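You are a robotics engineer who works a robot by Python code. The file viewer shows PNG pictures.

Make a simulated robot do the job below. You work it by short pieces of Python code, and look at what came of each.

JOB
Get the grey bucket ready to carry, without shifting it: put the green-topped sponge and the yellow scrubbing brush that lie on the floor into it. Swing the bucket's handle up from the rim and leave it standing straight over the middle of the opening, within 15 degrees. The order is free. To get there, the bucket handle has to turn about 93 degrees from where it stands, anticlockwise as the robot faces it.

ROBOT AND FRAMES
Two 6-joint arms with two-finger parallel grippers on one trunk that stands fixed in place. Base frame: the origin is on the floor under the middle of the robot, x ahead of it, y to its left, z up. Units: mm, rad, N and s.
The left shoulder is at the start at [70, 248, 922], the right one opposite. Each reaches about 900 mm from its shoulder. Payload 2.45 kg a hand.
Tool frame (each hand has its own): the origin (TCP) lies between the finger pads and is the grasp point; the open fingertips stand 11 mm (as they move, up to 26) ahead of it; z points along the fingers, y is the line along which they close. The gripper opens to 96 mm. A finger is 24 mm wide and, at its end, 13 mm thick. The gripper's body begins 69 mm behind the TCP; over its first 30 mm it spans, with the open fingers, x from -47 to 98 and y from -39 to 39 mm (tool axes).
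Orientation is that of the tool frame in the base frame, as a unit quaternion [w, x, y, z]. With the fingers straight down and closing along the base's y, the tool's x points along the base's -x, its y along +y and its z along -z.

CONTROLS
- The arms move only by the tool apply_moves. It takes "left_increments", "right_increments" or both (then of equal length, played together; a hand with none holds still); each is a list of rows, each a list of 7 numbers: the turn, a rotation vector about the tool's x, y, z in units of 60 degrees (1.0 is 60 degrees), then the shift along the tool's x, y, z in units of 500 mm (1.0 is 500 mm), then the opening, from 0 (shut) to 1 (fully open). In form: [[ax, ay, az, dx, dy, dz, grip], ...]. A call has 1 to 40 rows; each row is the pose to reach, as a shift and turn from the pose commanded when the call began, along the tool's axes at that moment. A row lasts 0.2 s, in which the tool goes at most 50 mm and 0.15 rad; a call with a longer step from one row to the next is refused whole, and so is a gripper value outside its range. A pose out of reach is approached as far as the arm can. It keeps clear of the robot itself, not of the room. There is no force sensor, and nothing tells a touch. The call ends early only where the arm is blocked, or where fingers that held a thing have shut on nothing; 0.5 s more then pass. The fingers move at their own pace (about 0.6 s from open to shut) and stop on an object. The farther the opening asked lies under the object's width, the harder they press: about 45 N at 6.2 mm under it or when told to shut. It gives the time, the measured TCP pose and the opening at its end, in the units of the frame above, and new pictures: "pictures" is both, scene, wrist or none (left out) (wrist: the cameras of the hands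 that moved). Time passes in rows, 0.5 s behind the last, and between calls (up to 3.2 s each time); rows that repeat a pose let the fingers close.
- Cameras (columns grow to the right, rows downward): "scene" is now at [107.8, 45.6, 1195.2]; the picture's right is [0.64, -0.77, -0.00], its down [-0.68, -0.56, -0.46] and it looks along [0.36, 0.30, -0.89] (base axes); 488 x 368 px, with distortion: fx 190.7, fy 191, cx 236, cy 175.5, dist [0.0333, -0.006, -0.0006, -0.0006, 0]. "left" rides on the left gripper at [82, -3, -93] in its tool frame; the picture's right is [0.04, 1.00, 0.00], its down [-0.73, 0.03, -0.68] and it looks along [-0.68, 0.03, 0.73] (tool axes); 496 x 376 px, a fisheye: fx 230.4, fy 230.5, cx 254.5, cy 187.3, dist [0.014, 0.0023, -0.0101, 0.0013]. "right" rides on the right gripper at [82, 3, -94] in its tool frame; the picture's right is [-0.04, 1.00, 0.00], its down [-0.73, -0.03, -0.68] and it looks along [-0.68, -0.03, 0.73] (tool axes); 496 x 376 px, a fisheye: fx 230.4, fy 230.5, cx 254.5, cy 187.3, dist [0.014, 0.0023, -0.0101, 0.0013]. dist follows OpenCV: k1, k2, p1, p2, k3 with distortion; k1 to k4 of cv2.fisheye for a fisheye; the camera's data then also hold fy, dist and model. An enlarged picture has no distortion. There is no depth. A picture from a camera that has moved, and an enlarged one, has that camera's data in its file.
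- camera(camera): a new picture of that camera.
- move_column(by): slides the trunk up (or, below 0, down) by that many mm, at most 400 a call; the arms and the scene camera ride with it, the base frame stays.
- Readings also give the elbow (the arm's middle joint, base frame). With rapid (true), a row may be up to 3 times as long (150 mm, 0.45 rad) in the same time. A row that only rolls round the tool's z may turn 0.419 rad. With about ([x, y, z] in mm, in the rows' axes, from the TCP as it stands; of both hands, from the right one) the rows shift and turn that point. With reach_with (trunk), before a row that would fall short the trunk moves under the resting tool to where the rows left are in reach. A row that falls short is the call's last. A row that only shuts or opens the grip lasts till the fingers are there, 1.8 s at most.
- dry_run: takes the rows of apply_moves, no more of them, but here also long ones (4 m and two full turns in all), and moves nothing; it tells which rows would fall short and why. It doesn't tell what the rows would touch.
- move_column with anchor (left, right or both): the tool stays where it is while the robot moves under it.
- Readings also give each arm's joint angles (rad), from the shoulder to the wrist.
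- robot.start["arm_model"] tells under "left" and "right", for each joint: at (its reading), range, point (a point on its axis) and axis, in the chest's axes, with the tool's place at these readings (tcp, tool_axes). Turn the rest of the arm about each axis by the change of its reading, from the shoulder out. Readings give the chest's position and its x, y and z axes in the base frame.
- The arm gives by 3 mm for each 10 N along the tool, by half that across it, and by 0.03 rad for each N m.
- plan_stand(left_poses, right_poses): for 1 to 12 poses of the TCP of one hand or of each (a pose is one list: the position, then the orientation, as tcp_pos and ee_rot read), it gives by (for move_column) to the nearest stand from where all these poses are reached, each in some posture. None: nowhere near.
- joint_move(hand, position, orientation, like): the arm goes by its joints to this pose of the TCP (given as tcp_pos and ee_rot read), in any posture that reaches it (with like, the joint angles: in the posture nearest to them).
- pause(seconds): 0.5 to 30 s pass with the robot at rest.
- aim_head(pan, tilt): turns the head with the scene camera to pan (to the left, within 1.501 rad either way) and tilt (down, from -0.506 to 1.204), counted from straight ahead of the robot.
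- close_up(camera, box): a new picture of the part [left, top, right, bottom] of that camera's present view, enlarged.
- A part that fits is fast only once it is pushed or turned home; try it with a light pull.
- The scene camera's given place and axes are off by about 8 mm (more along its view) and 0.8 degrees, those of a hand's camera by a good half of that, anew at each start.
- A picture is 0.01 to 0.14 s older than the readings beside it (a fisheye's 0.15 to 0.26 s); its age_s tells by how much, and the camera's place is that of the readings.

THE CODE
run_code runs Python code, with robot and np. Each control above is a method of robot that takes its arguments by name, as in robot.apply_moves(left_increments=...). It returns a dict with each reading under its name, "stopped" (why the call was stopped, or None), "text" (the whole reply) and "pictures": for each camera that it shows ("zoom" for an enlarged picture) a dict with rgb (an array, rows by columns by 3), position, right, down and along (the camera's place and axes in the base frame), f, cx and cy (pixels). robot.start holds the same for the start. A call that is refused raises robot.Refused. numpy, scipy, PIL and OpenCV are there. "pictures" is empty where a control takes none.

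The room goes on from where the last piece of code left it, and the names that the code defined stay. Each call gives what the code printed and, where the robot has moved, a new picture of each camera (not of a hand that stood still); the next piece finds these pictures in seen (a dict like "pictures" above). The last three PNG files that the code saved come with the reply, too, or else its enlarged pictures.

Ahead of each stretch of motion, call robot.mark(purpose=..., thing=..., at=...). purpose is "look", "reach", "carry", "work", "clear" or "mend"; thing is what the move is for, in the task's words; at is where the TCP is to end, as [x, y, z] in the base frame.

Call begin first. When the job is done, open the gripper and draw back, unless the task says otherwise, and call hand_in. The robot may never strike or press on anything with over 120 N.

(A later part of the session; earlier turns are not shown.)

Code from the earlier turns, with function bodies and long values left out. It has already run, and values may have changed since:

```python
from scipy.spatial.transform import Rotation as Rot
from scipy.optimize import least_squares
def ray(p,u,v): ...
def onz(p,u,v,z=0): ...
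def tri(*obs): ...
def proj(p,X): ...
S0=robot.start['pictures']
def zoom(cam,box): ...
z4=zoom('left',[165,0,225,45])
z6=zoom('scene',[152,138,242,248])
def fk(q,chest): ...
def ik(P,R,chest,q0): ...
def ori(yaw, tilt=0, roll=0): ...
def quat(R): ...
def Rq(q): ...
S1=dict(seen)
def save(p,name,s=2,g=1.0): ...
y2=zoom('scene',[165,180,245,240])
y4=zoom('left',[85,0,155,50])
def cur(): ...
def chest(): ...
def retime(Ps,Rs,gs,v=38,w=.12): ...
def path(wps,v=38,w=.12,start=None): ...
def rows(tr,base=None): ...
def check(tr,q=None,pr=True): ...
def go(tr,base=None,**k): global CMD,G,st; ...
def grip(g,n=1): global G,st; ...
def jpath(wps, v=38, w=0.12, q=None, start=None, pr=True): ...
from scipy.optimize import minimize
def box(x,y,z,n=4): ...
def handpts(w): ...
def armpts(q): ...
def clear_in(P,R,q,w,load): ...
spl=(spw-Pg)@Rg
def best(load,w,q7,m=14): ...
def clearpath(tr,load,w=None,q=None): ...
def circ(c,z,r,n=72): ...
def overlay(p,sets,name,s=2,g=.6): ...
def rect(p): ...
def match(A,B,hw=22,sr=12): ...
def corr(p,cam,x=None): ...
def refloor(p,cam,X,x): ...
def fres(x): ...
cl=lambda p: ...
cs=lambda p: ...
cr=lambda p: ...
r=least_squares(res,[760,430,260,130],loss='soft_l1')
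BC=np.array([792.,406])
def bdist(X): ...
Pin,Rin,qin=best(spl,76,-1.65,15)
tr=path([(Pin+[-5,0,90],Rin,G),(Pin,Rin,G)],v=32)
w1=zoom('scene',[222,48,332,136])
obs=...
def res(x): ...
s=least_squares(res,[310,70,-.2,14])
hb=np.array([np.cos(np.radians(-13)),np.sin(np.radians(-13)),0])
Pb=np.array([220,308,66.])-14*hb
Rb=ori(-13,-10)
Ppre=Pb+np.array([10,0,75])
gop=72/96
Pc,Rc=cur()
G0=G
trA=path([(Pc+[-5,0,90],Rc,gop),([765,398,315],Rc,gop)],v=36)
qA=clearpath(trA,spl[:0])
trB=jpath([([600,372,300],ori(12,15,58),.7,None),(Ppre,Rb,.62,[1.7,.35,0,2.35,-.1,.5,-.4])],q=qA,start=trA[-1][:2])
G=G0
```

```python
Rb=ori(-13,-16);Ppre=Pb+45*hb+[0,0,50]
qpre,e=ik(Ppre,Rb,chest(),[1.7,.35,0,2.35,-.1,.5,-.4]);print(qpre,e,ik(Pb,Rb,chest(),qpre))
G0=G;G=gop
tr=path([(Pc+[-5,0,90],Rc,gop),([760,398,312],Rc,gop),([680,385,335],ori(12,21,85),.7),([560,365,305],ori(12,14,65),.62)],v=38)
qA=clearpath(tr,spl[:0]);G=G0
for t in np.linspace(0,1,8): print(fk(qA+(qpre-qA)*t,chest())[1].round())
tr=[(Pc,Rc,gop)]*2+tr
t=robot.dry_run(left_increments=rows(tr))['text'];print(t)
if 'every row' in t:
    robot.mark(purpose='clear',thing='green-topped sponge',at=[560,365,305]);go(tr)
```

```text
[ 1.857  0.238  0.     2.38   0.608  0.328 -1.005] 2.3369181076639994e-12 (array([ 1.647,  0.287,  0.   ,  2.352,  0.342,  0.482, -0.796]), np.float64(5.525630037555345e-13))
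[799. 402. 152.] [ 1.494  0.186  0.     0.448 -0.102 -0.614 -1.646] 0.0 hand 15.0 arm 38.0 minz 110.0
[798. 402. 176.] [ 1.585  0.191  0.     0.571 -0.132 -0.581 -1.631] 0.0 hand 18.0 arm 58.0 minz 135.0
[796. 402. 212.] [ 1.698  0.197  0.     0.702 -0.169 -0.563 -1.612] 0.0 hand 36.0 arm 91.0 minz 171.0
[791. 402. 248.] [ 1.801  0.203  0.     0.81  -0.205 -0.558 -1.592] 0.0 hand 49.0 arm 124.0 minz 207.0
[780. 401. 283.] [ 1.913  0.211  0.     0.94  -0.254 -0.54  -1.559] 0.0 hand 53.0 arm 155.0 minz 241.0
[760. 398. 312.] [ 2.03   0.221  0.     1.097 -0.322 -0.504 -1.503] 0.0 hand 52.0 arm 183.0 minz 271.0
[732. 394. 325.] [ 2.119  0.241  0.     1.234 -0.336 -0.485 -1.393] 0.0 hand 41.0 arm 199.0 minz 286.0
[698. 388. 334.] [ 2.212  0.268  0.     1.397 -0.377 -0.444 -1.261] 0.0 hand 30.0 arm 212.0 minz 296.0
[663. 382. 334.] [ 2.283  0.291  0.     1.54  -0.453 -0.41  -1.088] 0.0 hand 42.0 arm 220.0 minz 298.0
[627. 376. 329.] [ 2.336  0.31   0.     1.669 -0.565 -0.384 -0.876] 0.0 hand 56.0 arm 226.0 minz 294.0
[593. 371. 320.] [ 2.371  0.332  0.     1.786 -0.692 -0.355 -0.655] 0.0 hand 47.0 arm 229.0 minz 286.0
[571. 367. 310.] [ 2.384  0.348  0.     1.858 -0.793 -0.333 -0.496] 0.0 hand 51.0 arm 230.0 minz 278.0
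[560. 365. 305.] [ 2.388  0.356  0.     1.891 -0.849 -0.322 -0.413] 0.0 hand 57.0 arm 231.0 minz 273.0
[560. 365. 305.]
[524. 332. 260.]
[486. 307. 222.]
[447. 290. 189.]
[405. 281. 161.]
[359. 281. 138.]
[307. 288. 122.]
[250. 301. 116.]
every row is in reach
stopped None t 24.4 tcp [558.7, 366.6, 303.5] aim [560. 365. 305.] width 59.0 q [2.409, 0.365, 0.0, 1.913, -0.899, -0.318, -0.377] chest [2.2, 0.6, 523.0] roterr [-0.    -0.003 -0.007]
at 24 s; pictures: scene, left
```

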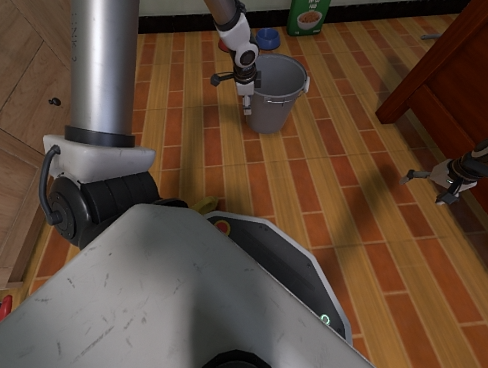

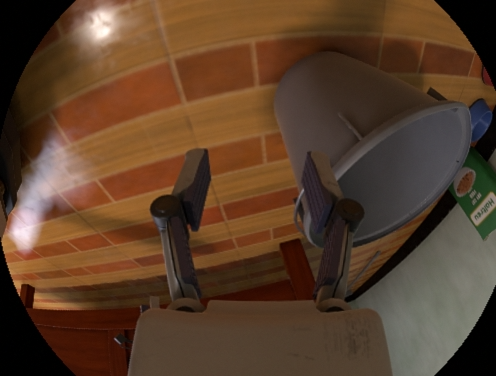

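```python
L3=seen['left'];x1=zoom('left',[270,90,480,260])
robot.mark(purpose='reach',thing='yellow scrubbing brush',at=Pb.tolist())
st=robot.joint_move(hand='left',position=Ppre.tolist(),orientation=quat(Rb),like=qpre.tolist())
print(st['text'])
```

```text
time_s: 27.4
left_tcp_pos: [250.0, 300.7, 117.9]
left_ee_rot: [-0.14, 0.112, 0.984, 0.015]
left_gripper_width: 59.0
left_joint angles: [1.866, 0.239, 0.0, 2.391, 0.599, 0.333, -0.995]
left_elbow: [429.4, 337.5, 601.2]
right_tcp_pos: [679.5, -248.0, 207.1]
right_ee_rot: [-0.001, 0.0, 1.0, 0.0]
right_gripper_width: 95.7
right_joint angles: [1.901, 0.0, 0.0, 1.117, -0.002, -0.782, 0.002]
right_elbow: [434.6, -248.3, 614.3]
trunk travel left (down, up): [-7.0, 833.0]
chest position: [2.0, 0.5, 522.9]
chest axes: [[1.0, 0.0, -0.0043], [0.0, 1.0, -0.0003], [0.0043, 0.0003, 1.0]]
head pan, tilt: [0.688, 1.086]
at 27 s; pictures: scene, left, 043_zoom.png
```

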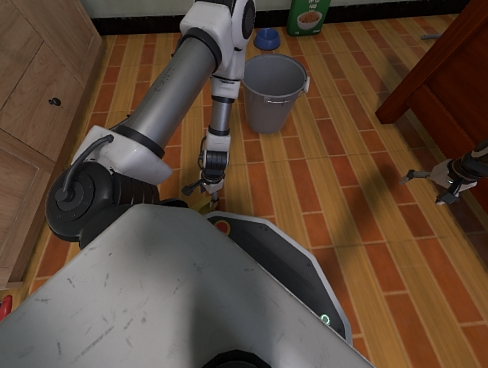

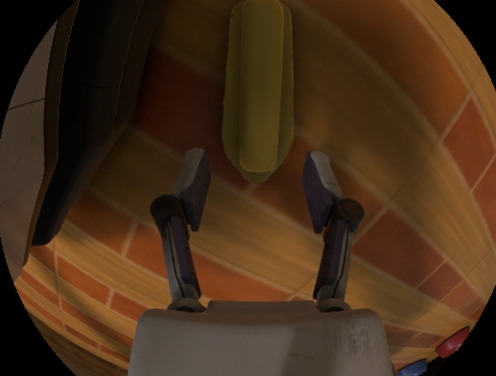

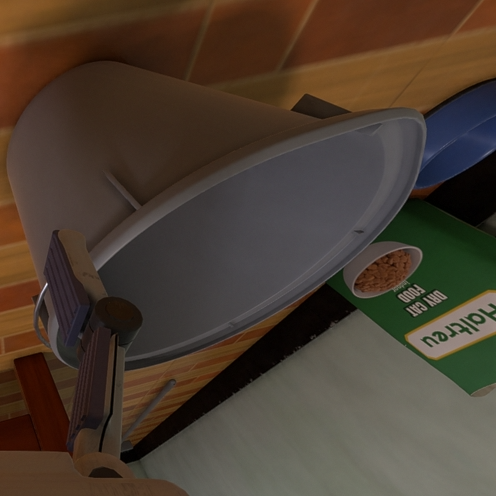

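```python
L4=seen['left'];c=cl(L4)
print('plate',[onz(c,*uv,30).round() for uv in [(256,182),(222,130),(294,130),(231,12),(291,12),(245,0)]])
print('handle',[onz(c,*uv,69).round() for uv in [(239,140),(279,140),(240,70),(283,70),(243,10),(282,10)]])
print('tip',tri((cl(z4),264,214),(cs(y2),319,105),(cl(y4),458/1.5,462/1.5),(c,256,181)))
for uv in [(160,10),(133,120),(50,240),(57,160),(75,30),(46,100),(20,280)]:
    o,d=ray(c,*uv);print(uv,o,d,onz(c,*uv,20).round(),onz(c,*uv,120).round(),onz(c,*uv,190).round())
save(L4,'a.png',2,.5)
```

```text
plate [array([287., 293.,  30.]), array([231., 274.,  30.]), array([244., 336.,  30.]), array([131., 303.,  30.]), array([140., 352.,  30.]), array([123., 317.,  30.])]
handle [array([234., 291.,  69.]), array([239., 319.,  69.]), array([185., 302.,  69.]), array([191., 330.,  69.]), array([144., 312.,  69.]), array([148., 338.,  69.])]
tip (array([286.692, 295.131,  27.368]), [1.5, 1.2, 1.8, 2.0])
(160, 10) [193.79  309.05  230.549] [-0.372 -0.285 -0.883] [105. 241.  20.] [147. 273. 120.] [177. 296. 190.]
(133, 120) [193.79  309.05  230.549] [ 0.028 -0.503 -0.864] [201. 186.  20.] [197. 245. 120.] [195. 285. 190.]
(50, 240) [193.79  309.05  230.549] [ 0.294 -0.835 -0.466] [326. -68.  20.] [263. 111. 120.] [219. 236. 190.]
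(57, 160) [193.79  309.05  230.549] [ 0.051 -0.77  -0.636] [211.  54.  20.] [203. 175. 120.] [197. 260. 190.]
(75, 30) [193.79  309.05  230.549] [-0.393 -0.574 -0.719] [ 79. 141.  20.] [133. 221. 120.] [172. 277. 190.]
(46, 100) [193.79  309.05  230.549] [-0.181 -0.737 -0.651] [135.  71.  20.] [163. 184. 120.] [183. 263. 190.]
(20, 280) [193.79  309.05  230.549] [ 0.328 -0.904 -0.274] [ 446. -385.   20.] [326. -55. 120.] [242. 175. 190.]
at 27 s; pictures: a.png
```

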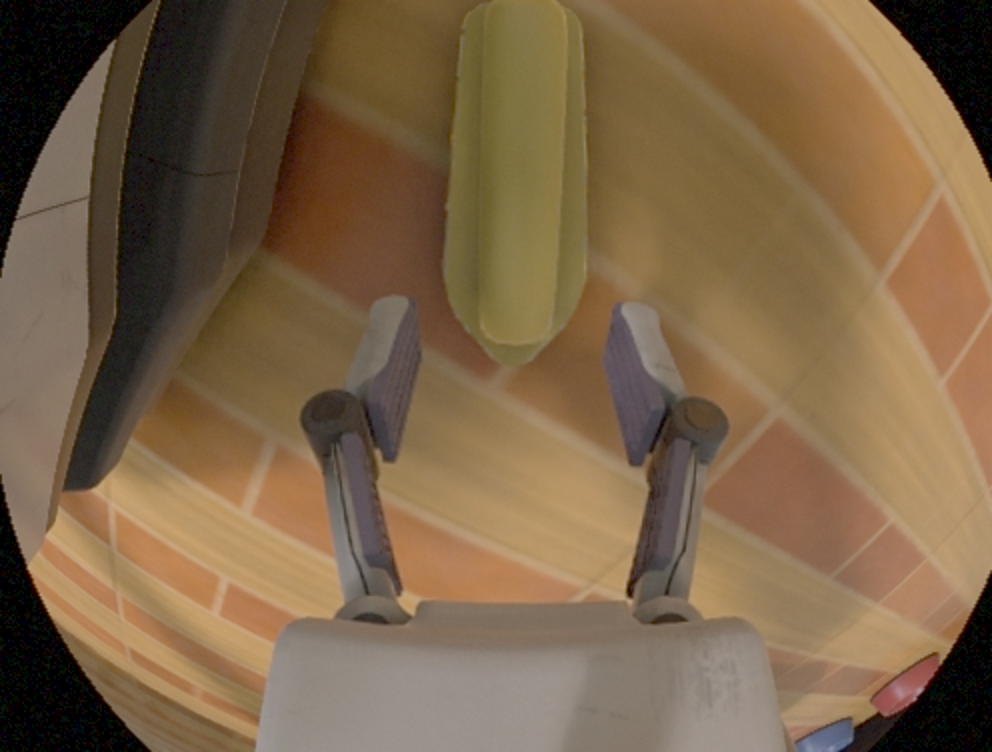

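```python
Pb=np.array([203,312.6,65.])
tr=path([(Pb+8*hb+[0,0,22],Rb,.6),(Pb,Rb,.52)],v=24)
tr+=[(Pb,Rb,19/96)]
t=robot.dry_run(left_increments=rows(tr))['text'];print(t)
if 'every row' in t: go(tr)
```

```text
every row is in reach
stopped None t 29.8 tcp [202.2, 312.5, 64.5] aim [203.  312.6  65. ] width 24.7 q [1.644, 0.295, 0.0, 2.363, 0.335, 0.508, -0.792] chest [1.9, 0.2, 522.8] roterr [ 0.005 -0.001  0.002]
at 30 s; pictures: scene, left
```

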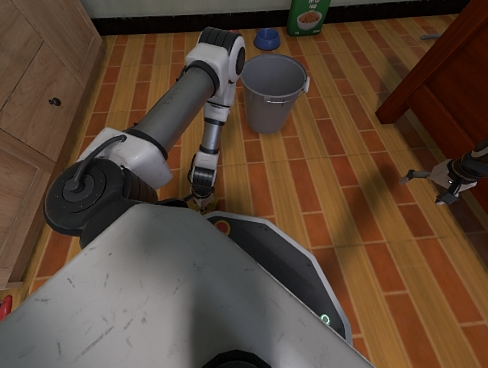

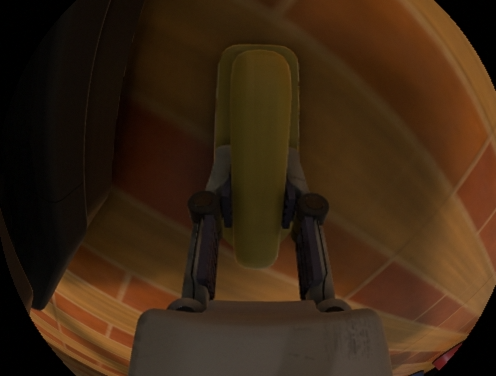

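```python
Pg,Rg=cur();c=cl(seen['left'])
print([onz(c,*uv,30).round() for uv in [(258,43),(219,58),(298,60)]])
out=[(-80,-25),(-80,25),(-70,-30),(-70,30),(40,-35),(40,35),(65,-25),(65,25),(88,0)]
bw=np.array([(a,b,z) for a,b in out for z in (0,33)]+[(a,b,82) for a in (-75,55) for b in (-13,13)],float)@Rot.from_euler('z',-13,degrees=True).as_matrix().T+[203,312.6,0]
brl=(bw-Pg)@Rg
for q7 in (-1.3,-1.65,-2.0,-2.4,-2.8): best(brl,50,q7,14)
```

```text
[array([124., 330.,  30.]), array([129., 305.,  30.]), array([139., 352.,  30.])]
-1.3 True [ 1.463  0.153  0.     0.4   -0.342 -0.669 -1.3  ] [794.563 408.091 148.465] tilt 27.6 low 74.0 14.0 27.0
-1.65 True [ 1.454  0.178  0.     0.4   -0.182 -0.65  -1.65 ] [791.52  407.355 139.052] tilt 25.1 low 65.0 14.0 26.0
-2.0 True [ 1.45   0.203  0.     0.4   -0.025 -0.643 -2.   ] [789.989 407.792 135.177] tilt 23.8 low 61.0 14.0 25.0
-2.4 True [ 1.45   0.192  0.     0.4   -0.059 -0.627 -2.4  ] [793.945 403.573 136.58 ] tilt 24.9 low 62.0 14.0 24.0
-2.8 True [ 1.435  0.183  0.     0.4   -0.092 -0.627 -2.8  ] [788.989 400.408 125.906] tilt 24.3 low 49.0 14.0 14.0
at 30 s; pictures: none, as the robot has not moved
```

```python
Pin,Rin,qin=best(brl,50,-1.65,14)
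Pl=Pg+[45,0,55]
trL=path([(Pg+[6,0,25],Rb,G),(Pl,Rb,G)],v=30)
ql=clearpath(trL,brl)
Pm=np.array([560,372,360.]);Rm=ori(12,14,70)
qm,e=ik(Pm,Rm,chest(),[2.4,.36,0,1.9,-.9,-.3,-.4]);print(qm,e)
for t in np.linspace(0,1,11):
    _,p,R=fk(ql+(qm-ql)*t,chest());X=np.vstack([handpts(25),brl])@R.T+p;print(p.round(),bdist(X)[0].min().round(),X[:,2].min().round(),X[:,1].min().round())
Pov=np.array([778,408,360.])
trC=path([([690,392,368],ori(12,21,92),G),(Pov,Rin,G)],start=(Pm,Rm))
clearpath(trC,brl,q=qm)
print(robot.dry_run(left_increments=rows(trL))['text'])
```

```text
-1.65 True [ 1.454  0.178  0.     0.4   -0.182 -0.65  -1.65 ] [791.52  407.355 139.052] tilt 25.1 low 65.0 14.0 26.0
[203. 312.  73.] [ 1.662  0.303  0.     2.375  0.359  0.498 -0.822] 0.0 hand 367.0 arm 262.0 minz 8.0
[208. 312.  89.] [ 1.718  0.321  0.     2.406  0.413  0.484 -0.886] 0.0 hand 361.0 arm 274.0 minz 24.0
[224. 312. 108.] [ 1.804  0.326  0.     2.417  0.535  0.432 -1.003] 0.0 hand 345.0 arm 288.0 minz 44.0
[239. 312. 117.] [ 1.852  0.319  0.     2.401  0.64   0.383 -1.099] 0.0 hand 330.0 arm 291.0 minz 52.0
[247. 312. 120.] [ 1.872  0.313  0.     2.388  0.699  0.358 -1.154] 0.0 hand 322.0 arm 290.0 minz 55.0
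[ 2.511  0.377  0.     1.878 -0.716 -0.447 -0.65 ] 2.734726612903164e-13
[247. 313. 120.] 322.0 55.0 254.0
[293. 301. 125.] 289.0 50.0 248.0
[335. 292. 137.] 255.0 54.0 235.0
[374. 286. 154.] 224.0 66.0 223.0
[409. 285. 175.] 196.0 83.0 215.0
[440. 288. 199.] 170.0 105.0 213.0
[468. 295. 226.] 148.0 131.0 216.0
[493. 308. 255.] 125.0 160.0 226.0
[517. 325. 286.] 93.0 192.0 241.0
[539. 346. 321.] 66.0 228.0 261.0
[560. 372. 360.] 67.0 268.0 286.0
[572. 374. 362.] [ 2.494  0.365  0.     1.838 -0.677 -0.45  -0.721] 0.0 hand 64.0 arm 275.0 minz 270.0
[596. 377. 364.] [ 2.457  0.344  0.     1.758 -0.605 -0.459 -0.859] 0.0 hand 42.0 arm 269.0 minz 274.0
[633. 383. 367.] [ 2.395  0.318  0.     1.63  -0.504 -0.475 -1.062] 0.0 hand 27.0 arm 259.0 minz 277.0
[669. 389. 368.] [ 2.327  0.297  0.     1.492 -0.406 -0.497 -1.261] 0.0 hand 14.0 arm 251.0 minz 280.0
[706. 395. 368.] [ 2.245  0.27   0.     1.333 -0.344 -0.545 -1.413] 0.0 hand 35.0 arm 245.0 minz 283.0
[742. 401. 365.] [ 2.146  0.234  0.     1.144 -0.334 -0.617 -1.502] 0.0 hand 55.0 arm 239.0 minz 286.0
[766. 406. 362.] [ 2.069  0.214  0.     0.999 -0.328 -0.673 -1.565] 0.0 hand 57.0 arm 235.0 minz 286.0
[778. 408. 360.] [ 2.026  0.205  0.     0.918 -0.324 -0.704 -1.598] 0.0 hand 57.0 arm 233.0 minz 286.0
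every row is in reach
at 30 s; pictures: scene
```

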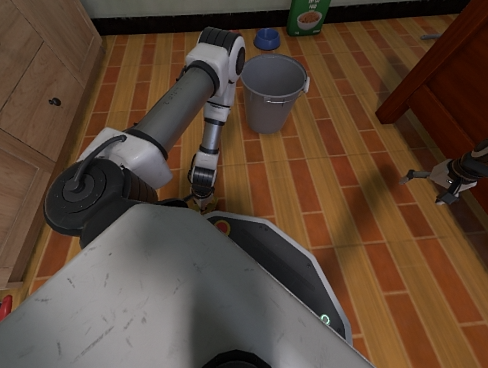

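```python
Pm=np.array([570,374,380.]);qm,e=ik(Pm,Rm,chest(),qm)
robot.mark(purpose='carry',thing='yellow scrubbing brush',at=Pin.tolist())
go(trL)
if st['stopped'] is None and st['left_gripper_width']>21:
    st=robot.joint_move(hand='left',position=Pm.tolist(),orientation=quat(Rm),like=qm.tolist());print(st['text'][:260])
```

```text
stopped None t 31.8 tcp [247.4, 312.2, 118.6] aim [247.2 312.5 119.5] width 24.7 q [1.878, 0.325, 0.0, 2.4, 0.667, 0.372, -1.129] chest [2.0, 0.4, 522.8] roterr [-0.006 -0.004  0.001]
Traceback (most recent call last):
  File "code30", line 6, in <module>
    st=robot.joint_move(hand='left',position=Pm.tolist(),orientation=quat(Rm),like=qm.tolist());print(st['text'][:260])
Refused: it found no way there; nothing moved
at 32 s; pictures: scene, left
```

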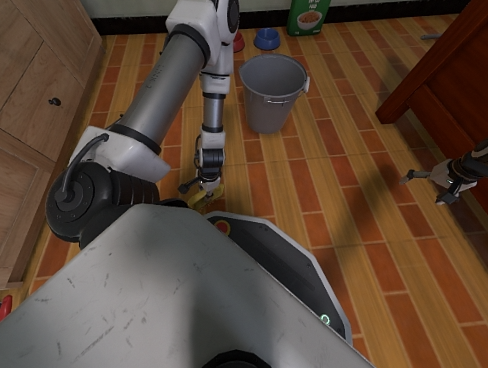

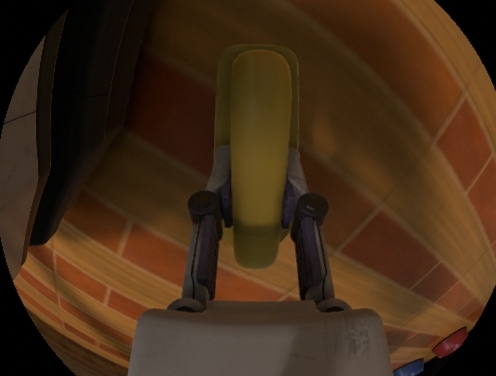

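```python
Pov=np.array([778,408,372.])
def wpq(q,g): 
    _,p,R=fk(np.array(q,float),chest());return (p,R,g,q)
wps=[wpq([2.08,.42,0,2.3,.25,.12,-.85],G),wpq([2.38,.46,0,2.08,-.05,-.2,-.95],G),([610,405,378],ori(12,15,80),G,None),(Pov,Rin,G,None)]
trC=jpath(wps,v=40,w=.13)
clearpath(trC,brl)
print(robot.dry_run(left_increments=rows(trC))['text'])
```

```text
wp [346.371 282.987 160.803] [ 2.08  0.42  0.    2.3   0.25  0.12 -0.85] 0.0
wp [484.448 301.182 272.85 ] [ 2.38  0.46  0.    2.08 -0.05 -0.2  -0.95] 0.0
wp [610 405 378] [ 2.449  0.395  0.     1.651 -0.543 -0.558 -1.05 ] 0.0
wp [778. 408. 372.] [ 2.044  0.205  0.     0.915 -0.321 -0.724 -1.604] 0.0
[257. 308. 121.] [ 1.889  0.33   0.     2.382  0.631  0.336 -1.1  ] 0.0 hand 317.0 arm 290.0 minz 53.0
[278. 300. 127.] [ 1.932  0.355  0.     2.366  0.532  0.287 -1.019] 0.0 hand 303.0 arm 289.0 minz 53.0
[312. 289. 141.] [ 2.003  0.393  0.     2.337  0.38   0.206 -0.905] 0.0 hand 278.0 arm 282.0 minz 61.0
[344. 283. 160.] [ 2.076  0.419  0.     2.302  0.256  0.125 -0.85 ] 0.0 hand 251.0 arm 266.0 minz 73.0
[376. 282. 181.] [ 2.148  0.433  0.     2.265  0.176  0.053 -0.857] 0.0 hand 225.0 arm 253.0 minz 90.0
[406. 283. 204.] [ 2.217  0.443  0.     2.227  0.118 -0.009 -0.873] 0.0 hand 200.0 arm 244.0 minz 109.0
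[435. 286. 229.] [ 2.283  0.452  0.     2.186  0.07  -0.069 -0.898] 0.0 hand 174.0 arm 239.0 minz 131.0
[462. 292. 254.] [ 2.343  0.458  0.     2.136  0.016 -0.134 -0.926] 0.0 hand 147.0 arm 237.0 minz 155.0
[488. 303. 275.] [ 2.384  0.46   0.     2.069 -0.065 -0.213 -0.954] 0.0 hand 124.0 arm 236.0 minz 176.0
[506. 316. 289.] [ 2.404  0.456  0.     2.007 -0.165 -0.283 -0.97 ] 0.0 hand 105.0 arm 236.0 minz 191.0
[522. 331. 302.] [ 2.419  0.448  0.     1.949 -0.267 -0.345 -0.982] 0.0 hand 88.0 arm 238.0 minz 206.0
[540. 349. 317.] [ 2.431  0.438  0.     1.887 -0.366 -0.404 -0.994] 0.0 hand 69.0 arm 243.0 minz 221.0
[562. 370. 334.] [ 2.441  0.425  0.     1.814 -0.458 -0.463 -1.008] 0.0 hand 52.0 arm 251.0 minz 240.0
[586. 390. 356.] [ 2.447  0.41   0.     1.733 -0.522 -0.516 -1.027] 0.0 hand 47.0 arm 262.0 minz 264.0
[611. 406. 379.] [ 2.449  0.394  0.     1.647 -0.543 -0.559 -1.051] 0.0 hand 47.0 arm 277.0 minz 289.0
[640. 420. 398.] [ 2.425  0.371  0.     1.537 -0.535 -0.6   -1.105] 0.0 hand 61.0 arm 287.0 minz 311.0
[676. 431. 406.] [ 2.354  0.335  0.     1.39  -0.509 -0.641 -1.208] 0.0 hand 58.0 arm 286.0 minz 322.0
[713. 433. 400.] [ 2.253  0.29   0.     1.225 -0.461 -0.677 -1.341] 0.0 hand 56.0 arm 276.0 minz 321.0
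[748. 425. 387.] [ 2.145  0.246  0.     1.064 -0.397 -0.704 -1.477] 0.0 hand 55.0 arm 261.0 minz 311.0
[768. 414. 377.] [ 2.077  0.218  0.     0.963 -0.347 -0.718 -1.563] 0.0 hand 61.0 arm 250.0 minz 303.0
[778. 408. 372.] [ 2.044  0.205  0.     0.915 -0.321 -0.724 -1.604] 0.0 hand 64.0 arm 245.0 minz 298.0
left hand would fall short: row 6, 7, 8, 9, 10, 11, 12, 13, 14, 15, 16, 17, 18, 19, 20, 21 (row 6: the arm can't take that pose from this posture; short by 7.0 mm and 0.017 rad; another posture of the arm reaches the last pose; with reach_with the robot looks for a place from which the rows are in reach)
at 32 s; pictures: scene
```

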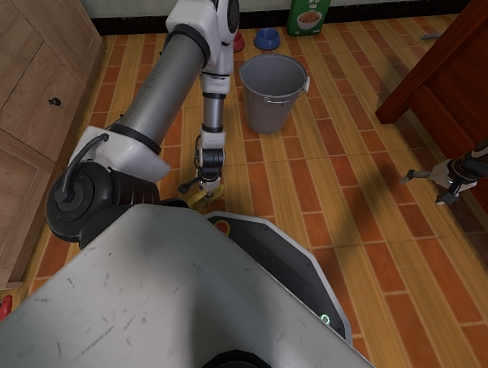

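```python
def bestB(load,w,q7,m=14,q5max=2.7):
    def Q(x): return np.array([x[0],x[1],0,x[2],x[3],x[4],q7])
    def obj(x):
        _,t,R=fk(Q(x),chest());return (load@R.T+t)[:,2].mean()/100
    def con(x):
        _,t,R=fk(Q(x),chest());a,b=clear_in(t,R,Q(x),w,load);return (np.r_[a,b]-m)/100
    s=minimize(obj,[1.55,.2,.5,q5max,.65],method='SLSQP',constraints={'type':'ineq','fun':con},bounds=[(1,2.2),(0,.5),(.4,1.5),(2,q5max),(.2,1.2)])
    _,t,R=fk(Q(s.x),chest());a,b=clear_in(t,R,Q(s.x),w,load)
    print(q7,s.success,Q(s.x),t,'tilt',np.degrees(np.arccos(-R[2,2])).round(1),'low',(load@R.T+t)[:,2].min().round(),a.min().round(),b.min().round(),R[:,0])
    return t,R,Q(s.x)
for q5 in (2.7,2.78):
  for q7 in (-1.4,-1.1,-.8,-.5,-.2,.2): bestB(brl,50,q7,14,q5)
```

```text
-1.4 False [ 2.153  0.48   0.     1.457  2.028  1.161 -1.4  ] [511.964 568.694 304.691] tilt 41.2 low 202.0 -249.0 159.0 [-0.284 -0.823 -0.492]
-1.1 True [ 1.859  0.209  0.     1.093  2.7    0.279 -1.1  ] [760.194 394.618 217.114] tilt 29.3 low 130.0 14.0 81.0 [ 0.293 -0.956 -0.023]
-0.8 True [ 1.709  0.203  0.     0.88   2.7    0.234 -0.8  ] [797.419 407.313 190.018] tilt 35.6 low 114.0 14.0 44.0 [ 0.506 -0.851  0.142]
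-0.5 True [ 1.604  0.167  0.     0.67   2.7    0.47  -0.5  ] [796.384 408.493 170.1  ] tilt 30.9 low 94.0 14.0 37.0 [ 0.736 -0.654  0.174]
-0.2 True [ 1.478  0.136  0.     0.4    2.7    0.715 -0.2  ] [794.488 409.937 160.449] tilt 29.1 low 86.0 14.0 34.0 [ 0.901 -0.38   0.208]
0.2 True [1.499 0.147 0.    0.434 2.7   0.737 0.2  ] [786.259 417.374 162.843] tilt 27.8 low 87.0 14.0 39.0 [0.943 0.003 0.333]
-1.4 True [ 1.818  0.157  0.     0.925  2.78   0.59  -1.4  ] [756.569 382.454 222.673] tilt 21.1 low 126.0 14.0 100.0 [ 0.087 -0.978 -0.192]
-1.1 True [ 1.837  0.201  0.     1.051  2.78   0.314 -1.1  ] [763.342 390.314 212.216] tilt 28.2 low 127.0 14.0 78.0 [ 0.348 -0.937  0.015]
-0.8 True [ 1.67   0.195  0.     0.802  2.78   0.318 -0.8  ] [797.281 407.644 180.961] tilt 33.1 low 105.0 14.0 42.0 [ 0.569 -0.808  0.156]
-0.5 True [ 1.535  0.162  0.     0.549  2.78   0.553 -0.5  ] [795.582 407.322 155.257] tilt 28.8 low 80.0 14.0 29.0 [ 0.782 -0.596  0.185]
-0.2 True [ 1.469  0.153  0.     0.4    2.78   0.691 -0.2  ] [792.891 411.448 152.398] tilt 27.5 low 79.0 14.0 31.0 [ 0.911 -0.323  0.255]
0.2 True [1.467 0.159 0.    0.4   2.78  0.721 0.2  ] [784.866 417.243 148.668] tilt 26.2 low 74.0 14.0 31.0 [0.932 0.067 0.355]
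at 32 s; pictures: none, as the robot has not moved
```

```python
Pin,Rin,qin=bestB(brl,50,-.3,14,2.77)
Pov=np.array([778,410,372.])
trC=jpath([wpq([2.35,.42,0,2.02,1.55,.45,-.85],G),([655,435,385],fk([2.35,.3,0,1.45,2.25,.62,-.5],chest())[2],G,None),(Pov,Rin,G,None)],v=42,w=.14)
trD=path([(Pin+[-5,0,90],Rin,G),(Pin,Rin,G)],v=32,start=trC[-1][:2])
clearpath(trC+trD,brl)
print(len(trC+trD),robot.dry_run(left_increments=rows(trC+trD))['text'])
```

```text
-0.3 True [ 1.467  0.148  0.     0.4    2.77   0.683 -0.3  ] [794.458 408.976 151.892] tilt 27.9 low 78.0 14.0 29.0 [ 0.88  -0.423  0.215]
wp [513.094 406.976 270.593] [ 2.35  0.42  0.    2.02  1.55  0.45 -0.85] 0.0
wp [655 435 385] [ 2.365  0.283  0.     1.564  2.141  0.565 -0.349] 0.0
wp [778. 410. 372.] [ 2.036  0.172  0.     0.92   2.666  0.736 -0.275] 0.0
[258. 315. 122.] [ 1.892  0.325  0.     2.38   0.707  0.361 -1.135] 0.0 hand 316.0 arm 290.0 minz 55.0
[280. 321. 129.] [ 1.937  0.34   0.     2.364  0.764  0.365 -1.128] 0.0 hand 301.0 arm 288.0 minz 58.0
[311. 330. 141.] [ 2.002  0.358  0.     2.338  0.847  0.371 -1.113] 0.0 hand 276.0 arm 281.0 minz 64.0
[342. 339. 155.] [ 2.063  0.374  0.     2.31   0.929  0.378 -1.095] 0.0 hand 239.0 arm 269.0 minz 73.0
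[371. 348. 170.] [ 2.121  0.387  0.     2.28   1.01   0.385 -1.073] 0.0 hand 205.0 arm 257.0 minz 83.0
[398. 357. 187.] [ 2.174  0.397  0.     2.247  1.09   0.393 -1.048] 0.0 hand 177.0 arm 247.0 minz 96.0
[423. 366. 204.] [ 2.222  0.405  0.     2.213  1.17   0.402 -1.019] 0.0 hand 153.0 arm 240.0 minz 110.0
[446. 375. 220.] [ 2.264  0.411  0.     2.177  1.249  0.411 -0.988] 0.0 hand 130.0 arm 235.0 minz 125.0
[467. 383. 237.] [ 2.299  0.416  0.     2.138  1.328  0.421 -0.955] 0.0 hand 112.0 arm 231.0 minz 140.0
[486. 392. 251.] [ 2.326  0.418  0.     2.097  1.408  0.431 -0.919] 0.0 hand 96.0 arm 228.0 minz 155.0
[502. 401. 264.] [ 2.344  0.42   0.     2.054  1.489  0.442 -0.88 ] 0.0 hand 87.0 arm 226.0 minz 165.0
[516. 409. 273.] [ 2.351  0.42   0.     2.008  1.571  0.453 -0.839] 0.0 hand 79.0 arm 222.0 minz 173.0
[530. 416. 281.] [ 2.354  0.414  0.     1.964  1.645  0.464 -0.785] 0.0 hand 75.0 arm 220.0 minz 180.0
[543. 421. 290.] [ 2.357  0.404  0.     1.921  1.711  0.475 -0.719] 0.0 hand 73.0 arm 218.0 minz 189.0
[558. 425. 300.] [ 2.359  0.389  0.     1.877  1.774  0.486 -0.647] 0.0 hand 56.0 arm 219.0 minz 200.0
[574. 429. 312.] [ 2.361  0.37   0.     1.829  1.836  0.498 -0.574] 0.0 hand 31.0 arm 221.0 minz 212.0
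[591. 431. 326.] [ 2.362  0.35   0.     1.777  1.9    0.511 -0.504] 0.0 hand 2.0 arm 225.0 minz 227.0
[610. 433. 342.] [ 2.364  0.329  0.     1.717  1.97   0.526 -0.44 ] 0.0 hand 16.0 arm 232.0 minz 245.0
[631. 435. 361.] [ 2.364  0.306  0.     1.648  2.048  0.544 -0.387] 0.0 hand 3.0 arm 242.0 minz 267.0
[655. 435. 384.] [ 2.365  0.284  0.     1.566  2.139  0.565 -0.349] 0.0 hand 42.0 arm 258.0 minz 294.0
[681. 435. 400.] [ 2.334  0.26   0.     1.453  2.247  0.595 -0.324] 0.0 hand 79.0 arm 267.0 minz 314.0
[712. 434. 399.] [ 2.258  0.234  0.     1.302  2.371  0.635 -0.302] 0.0 hand 68.0 arm 262.0 minz 316.0
[745. 427. 387.] [ 2.153  0.204  0.     1.121  2.512  0.683 -0.285] 0.0 hand 61.0 arm 252.0 minz 308.0
[767. 417. 377.] [ 2.074  0.183  0.     0.987  2.615  0.718 -0.278] 0.0 hand 58.0 arm 243.0 minz 301.0
[778. 410. 372.] [ 2.036  0.172  0.     0.92   2.666  0.736 -0.275] 0.0 hand 56.0 arm 240.0 minz 298.0
[779. 410. 362.] [ 2.017  0.171  0.     0.914  2.664  0.724 -0.269] 0.0 hand 48.0 arm 229.0 minz 288.0
[781. 410. 341.] [ 1.978  0.17   0.     0.9    2.661  0.7   -0.258] 0.0 hand 33.0 arm 209.0 minz 267.0
[784. 409. 309.] [ 1.915  0.167  0.     0.869  2.659  0.669 -0.244] 0.0 hand 22.0 arm 178.0 minz 235.0
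[787. 409. 278.] [ 1.847  0.164  0.     0.826  2.662  0.645 -0.235] 0.0 hand 21.0 arm 147.0 minz 204.0
[789. 409. 246.] [ 1.772  0.161  0.     0.767  2.671  0.629 -0.233] 0.0 hand 20.0 arm 117.0 minz 173.0
[791. 409. 215.] [ 1.69   0.157  0.     0.689  2.689  0.624 -0.24 ] 0.0 hand 18.0 arm 87.0 minz 141.0
[793. 409. 183.] [ 1.594  0.153  0.     0.58   2.718  0.635 -0.259] 0.0 hand 16.0 arm 57.0 minz 110.0
[794. 409. 162.] [ 1.516  0.15   0.     0.475  2.749  0.659 -0.282] 0.0 hand 15.0 arm 38.0 minz 89.0
[794. 409. 152.] [ 1.467  0.148  0.     0.4    2.77   0.683 -0.3  ] 0.0 hand 14.0 arm 29.0 minz 78.0
34 every row is in reach
at 32 s; pictures: scene
```

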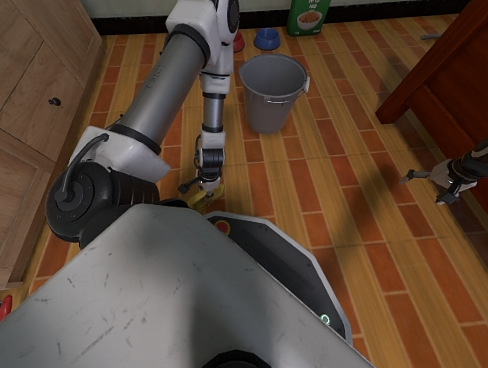

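```python
R1=fk([2.35,.42,0,2.02,1.55,.45,-.85],chest())[2];R2=fk([2.35,.3,0,1.45,2.25,.62,-.5],chest())[2]
trC=jpath([([485,405,305],R1,G,None),([625,430,392],R2,G,None),(Pov,Rin,G,None)],v=42,w=.14)
trD=path([(Pin+[-5,0,90],Rin,G),(Pin,Rin,G)],v=32,start=trC[-1][:2])
brd=np.vstack([brl,(brl[:,None]+brl[None]).reshape(-1,3)/2])
clearpath(trC,brd)
mc=min(bdist(np.vstack([handpts(25),brd])@r_.T+p)[0].min() for p,r_,g in trC)
t=robot.dry_run(left_increments=rows(trC+trD))['text'];print(mc,t)
if mc>30 and 'every row' in t:
    robot.mark(purpose='carry',thing='yellow scrubbing brush',at=Pin.tolist());go(trC,base=CMD)
```

```text
wp [485 405 305] [ 2.482  0.472  0.     2.132  1.548  0.525 -0.869] 0.0
wp [625 430 392] [ 2.441  0.302  0.     1.696  2.026  0.557 -0.233] 0.0
wp [778. 410. 372.] [ 2.036  0.172  0.     0.92   2.666  0.736 -0.275] 0.0
[258. 315. 123.] [ 1.898  0.328  0.     2.386  0.707  0.366 -1.138] 0.0 hand 316.0 arm 291.0 minz 56.0
[280. 322. 134.] [ 1.953  0.347  0.     2.379  0.764  0.379 -1.136] 0.0 hand 302.0 arm 292.0 minz 62.0
[311. 331. 151.] [ 2.034  0.373  0.     2.367  0.848  0.398 -1.127] 0.0 hand 275.0 arm 288.0 minz 73.0
[340. 341. 170.] [ 2.111  0.395  0.     2.351  0.931  0.417 -1.114] 0.0 hand 237.0 arm 279.0 minz 86.0
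[367. 350. 190.] [ 2.185  0.415  0.     2.333  1.013  0.435 -1.096] 0.0 hand 205.0 arm 272.0 minz 102.0
[392. 360. 211.] [ 2.253  0.431  0.     2.311  1.093  0.452 -1.074] 0.0 hand 176.0 arm 268.0 minz 119.0
[414. 369. 232.] [ 2.316  0.444  0.     2.287  1.173  0.468 -1.047] 0.0 hand 150.0 arm 266.0 minz 137.0
[434. 377. 253.] [ 2.372  0.455  0.     2.26   1.253  0.483 -1.017] 0.0 hand 134.0 arm 267.0 minz 156.0
[451. 386. 272.] [ 2.419  0.463  0.     2.229  1.332  0.497 -0.982] 0.0 hand 121.0 arm 268.0 minz 174.0
[466. 393. 288.] [ 2.455  0.469  0.     2.196  1.412  0.509 -0.943] 0.0 hand 113.0 arm 269.0 minz 190.0
[478. 400. 300.] [ 2.477  0.472  0.     2.159  1.493  0.519 -0.9  ] 0.0 hand 109.0 arm 269.0 minz 201.0
[488. 407. 306.] [ 2.482  0.472  0.     2.119  1.573  0.527 -0.851] 0.0 hand 108.0 arm 266.0 minz 207.0
[498. 412. 312.] [ 2.481  0.464  0.     2.082  1.634  0.532 -0.779] 0.0 hand 108.0 arm 263.0 minz 212.0
[509. 416. 318.] [ 2.479  0.45   0.     2.046  1.683  0.535 -0.69 ] 0.0 hand 100.0 arm 261.0 minz 218.0
[522. 419. 325.] [ 2.476  0.432  0.     2.008  1.726  0.537 -0.594] 0.0 hand 84.0 arm 259.0 minz 225.0
[537. 422. 333.] [ 2.472  0.411  0.     1.965  1.769  0.54  -0.498] 0.0 hand 61.0 arm 258.0 minz 234.0
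[553. 425. 344.] [ 2.467  0.387  0.     1.917  1.815  0.542 -0.405] 0.0 hand 37.0 arm 258.0 minz 245.0
[573. 427. 356.] [ 2.46   0.361  0.     1.858  1.868  0.545 -0.322] 0.0 hand 16.0 arm 260.0 minz 259.0
[598. 429. 372.] [ 2.452  0.331  0.     1.784  1.939  0.55  -0.257] 0.0 hand 23.0 arm 265.0 minz 278.0
[629. 430. 395.] [ 2.439  0.298  0.     1.68   2.041  0.559 -0.233] 0.0 hand 41.0 arm 274.0 minz 305.0
[666. 434. 404.] [ 2.375  0.266  0.     1.524  2.178  0.589 -0.234] 0.0 hand 65.0 arm 273.0 minz 318.0
[704. 435. 399.] [ 2.274  0.235  0.     1.337  2.332  0.633 -0.24 ] 0.0 hand 68.0 arm 262.0 minz 316.0
[743. 427. 386.] [ 2.153  0.203  0.     1.127  2.5    0.685 -0.253] 0.0 hand 58.0 arm 250.0 minz 307.0
[767. 417. 376.] [ 2.074  0.182  0.     0.988  2.612  0.72  -0.267] 0.0 hand 57.0 arm 243.0 minz 301.0
[778. 410. 372.] [ 2.036  0.172  0.     0.92   2.666  0.736 -0.275] 0.0 hand 56.0 arm 240.0 minz 298.0
16.322016422151457 every row is in reach
at 32 s; pictures: scene
```

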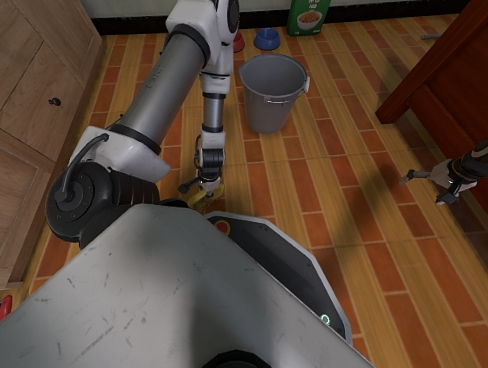

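```python
trC=jpath([([490,405,335],R1,G,None),([625,430,402],R2,G,None),(Pov,Rin,G,None)],v=42,w=.14)
mc=min(bdist(np.vstack([handpts(25),brd])@r_.T+p)[0].min() for p,r_,g in trC)
t=robot.dry_run(left_increments=rows(trC+trD))['text'];print(mc,t)
if mc>30 and 'every row' in t:
    robot.mark(purpose='carry',thing='yellow scrubbing brush',at=Pin.tolist());go(trC)
```

```text
wp [490 405 335] [ 2.554  0.464  0.     2.117  1.704  0.553 -1.022] 0.0
wp [625 430 402] [ 2.46   0.301  0.     1.691  2.055  0.572 -0.265] 0.0
wp [778. 410. 372.] [ 2.036  0.172  0.     0.92   2.666  0.736 -0.275] 0.0
33.80181399820414 every row is in reach
stopped None t 37.4 tcp [776.9, 408.3, 369.5] aim [778. 410. 372.] width 24.7 q [2.065, 0.171, 0.0, 0.963, 2.651, 0.716, -0.262] chest [2.9, 0.9, 523.1] roterr [-0.001  0.003 -0.008]
at 37 s; pictures: scene, left
```

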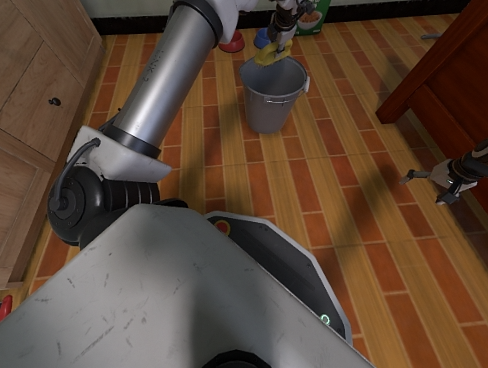

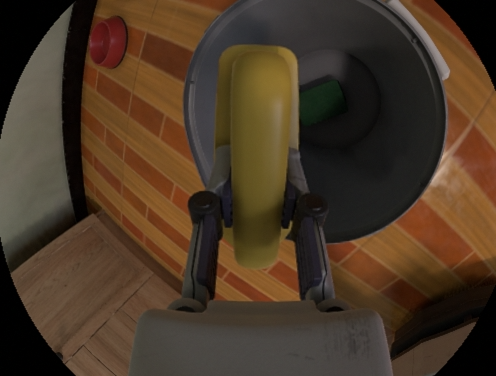

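```python
L5=seen['left'];c=cl(L5)
x2=zoom('left',[365,0,485,120]);x3=zoom('left',[300,130,470,270])
overlay(c,[circ(BC,262,138.5),circ(BC,6,100)],'a.png')
save(x2,'b.png',2,.7);save(x3,'c.png',2,.6)
print([onz(c,*uv,42).round() for uv in [(338,80),(346,110),(300,92),(303,127)]])
```

```text
[array([825., 378.,  42.]), array([769., 376.,  42.]), array([819., 452.,  42.]), array([753., 464.,  42.])]
at 37 s; pictures: a.png, b.png, c.png
```

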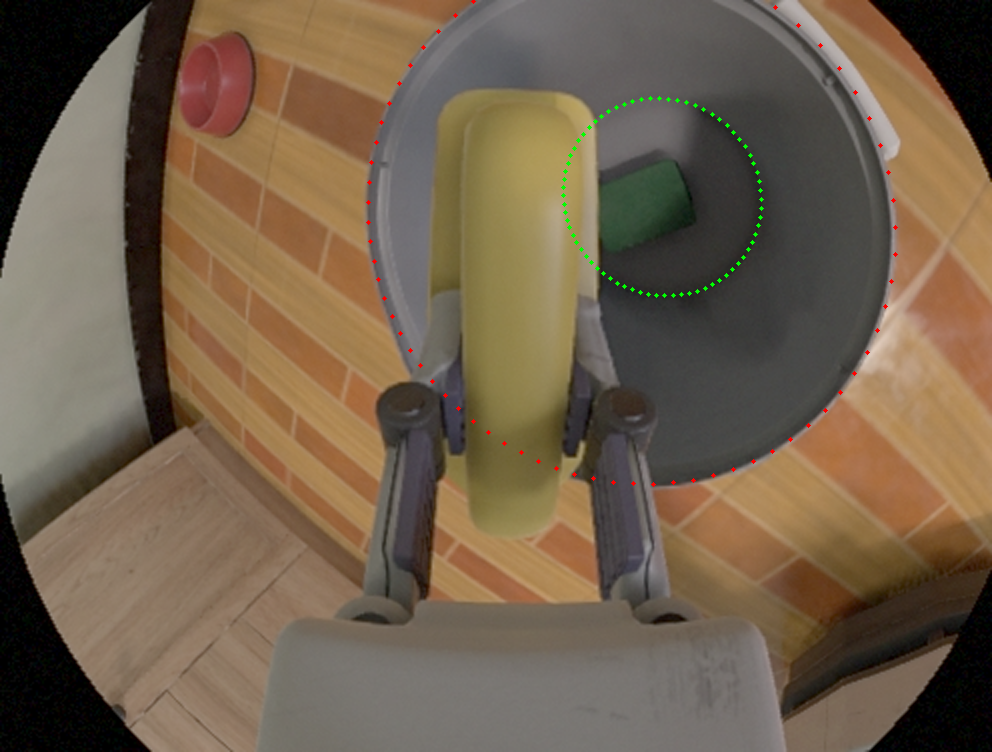

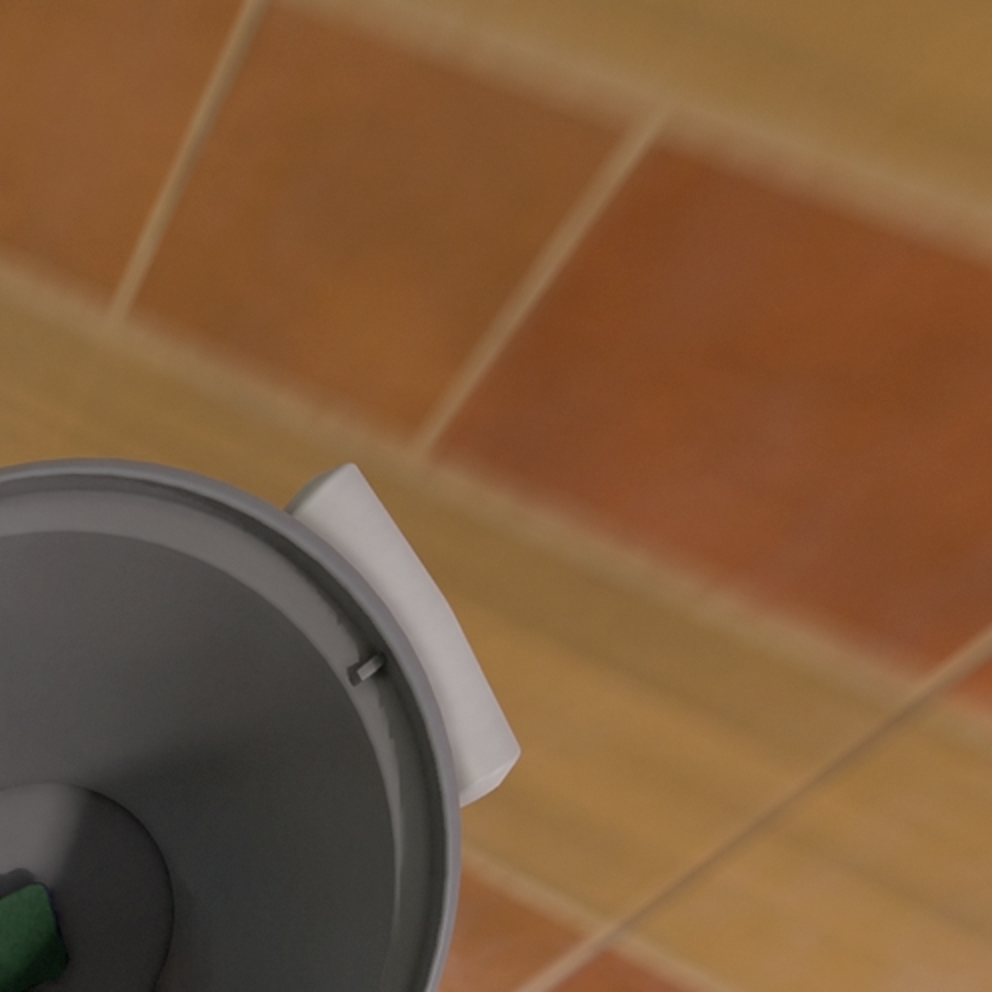

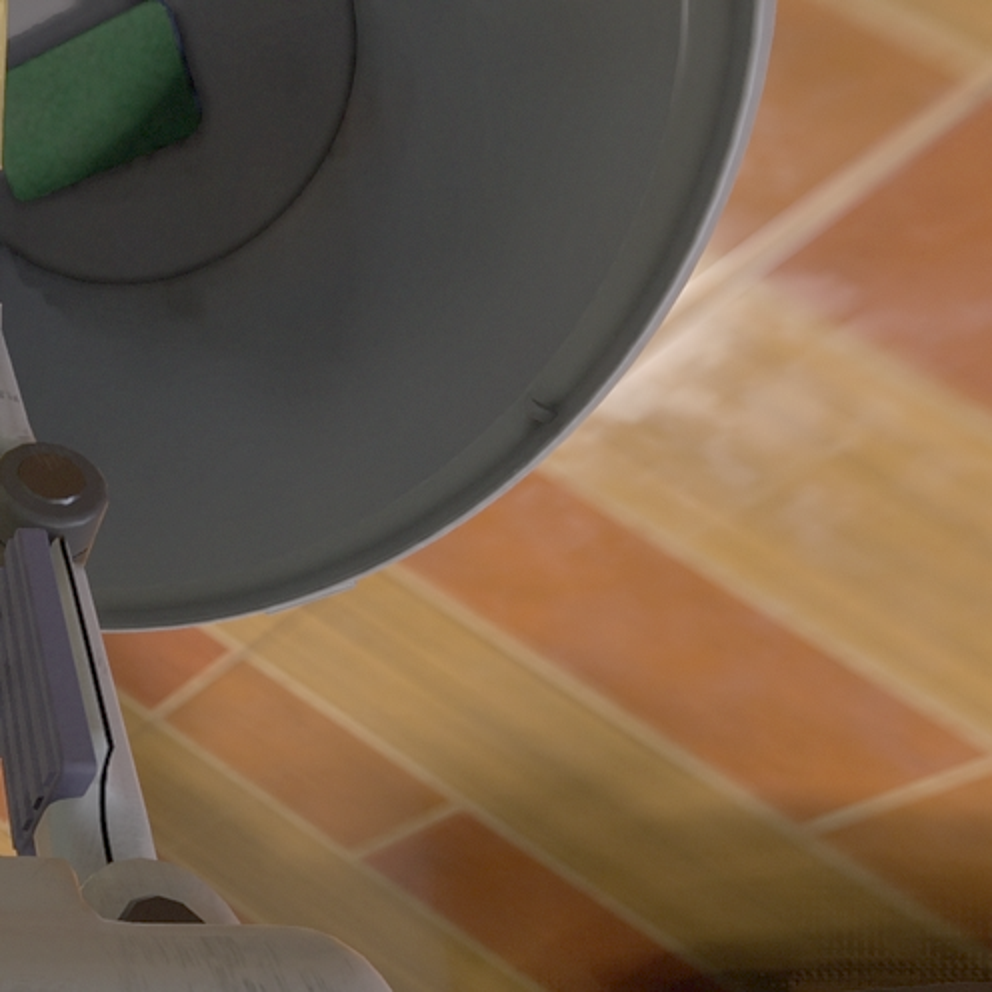

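```python
trD=path([(Pin+[-5,0,90],Rin,G),(Pin,Rin,G)],v=30)
t=robot.dry_run(left_increments=rows(trD))['text'];print(t)
if 'every row' in t: go(trD)
w1=zoom('scene',[222,48,332,136]);overlay(cs(w1),[circ(r.x,r.x[2],r.x[3]),circ(r.x,0,105)],'b.png')
```

```text
every row is in reach
stopped None t 40.6 tcp [797.9, 408.6, 152.8] aim [794.458 408.976 151.892] width 24.7 q [1.497, 0.147, 0.0, 0.438, 2.745, 0.668, -0.276] chest [3.0, 0.9, 523.1] roterr [0.004 0.001 0.002]
at 41 s; pictures: scene, left, b.png
```

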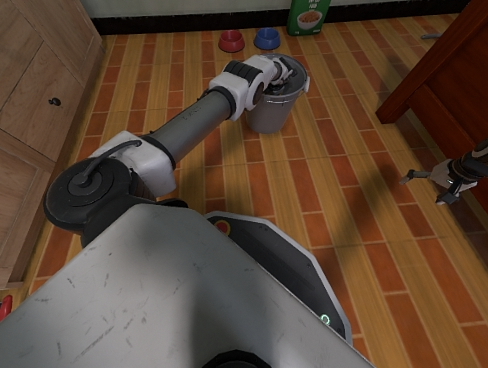

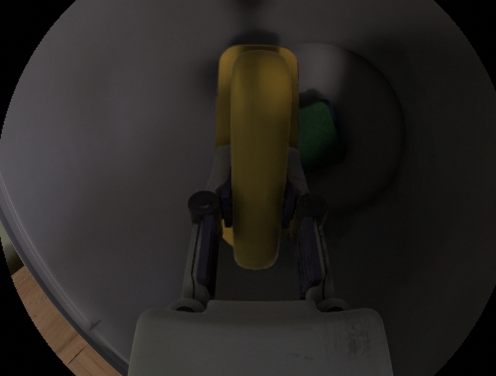

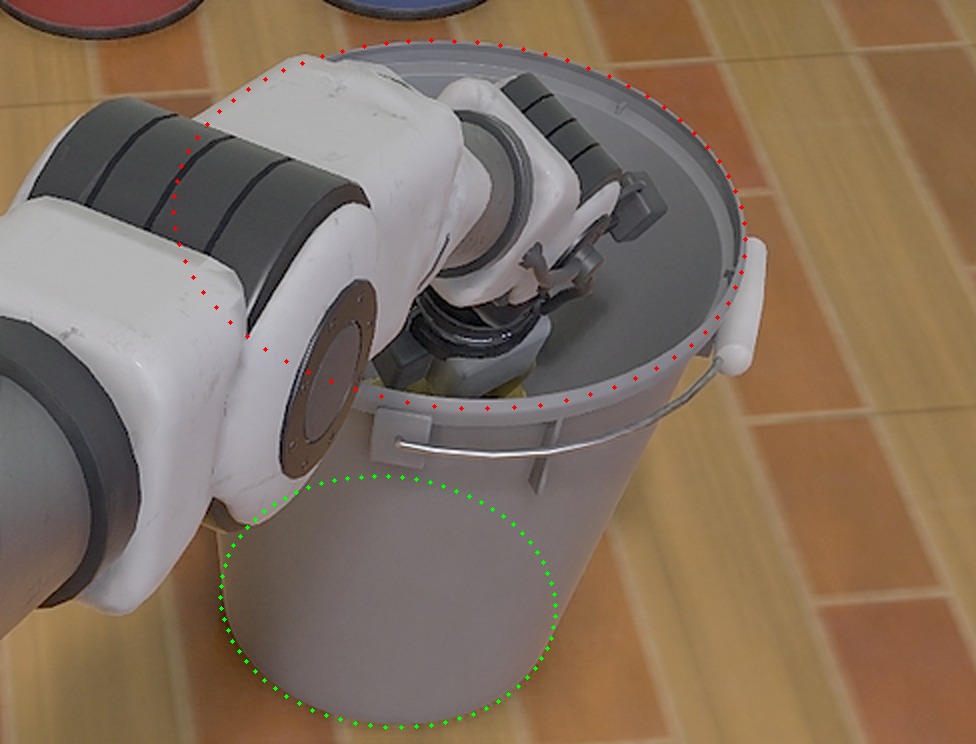

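```python
Pc,Rc=cur();gop=52/96
G0=G;G=gop
tr=path([(Pc+[-6,0,90],Rc,gop),([785,400,312],Rc,gop)],v=38)
G=G0
tr=[(Pc,Rc,gop)]*2+tr
t=robot.dry_run(left_increments=rows(tr))['text'];print(t)
if 'every row' in t:
    robot.mark(purpose='clear',thing='yellow scrubbing brush',at=[785,400,312]);go(tr)
```

```text
every row is in reach
stopped None t 43.2 tcp [784.0, 402.3, 311.6] aim [785. 400. 312.] width 51.4 q [1.951, 0.155, 0.0, 0.915, 2.632, 0.66, -0.206] chest [2.9, 0.8, 523.1] roterr [0. 0. 0.]
at 43 s; pictures: scene, left
```

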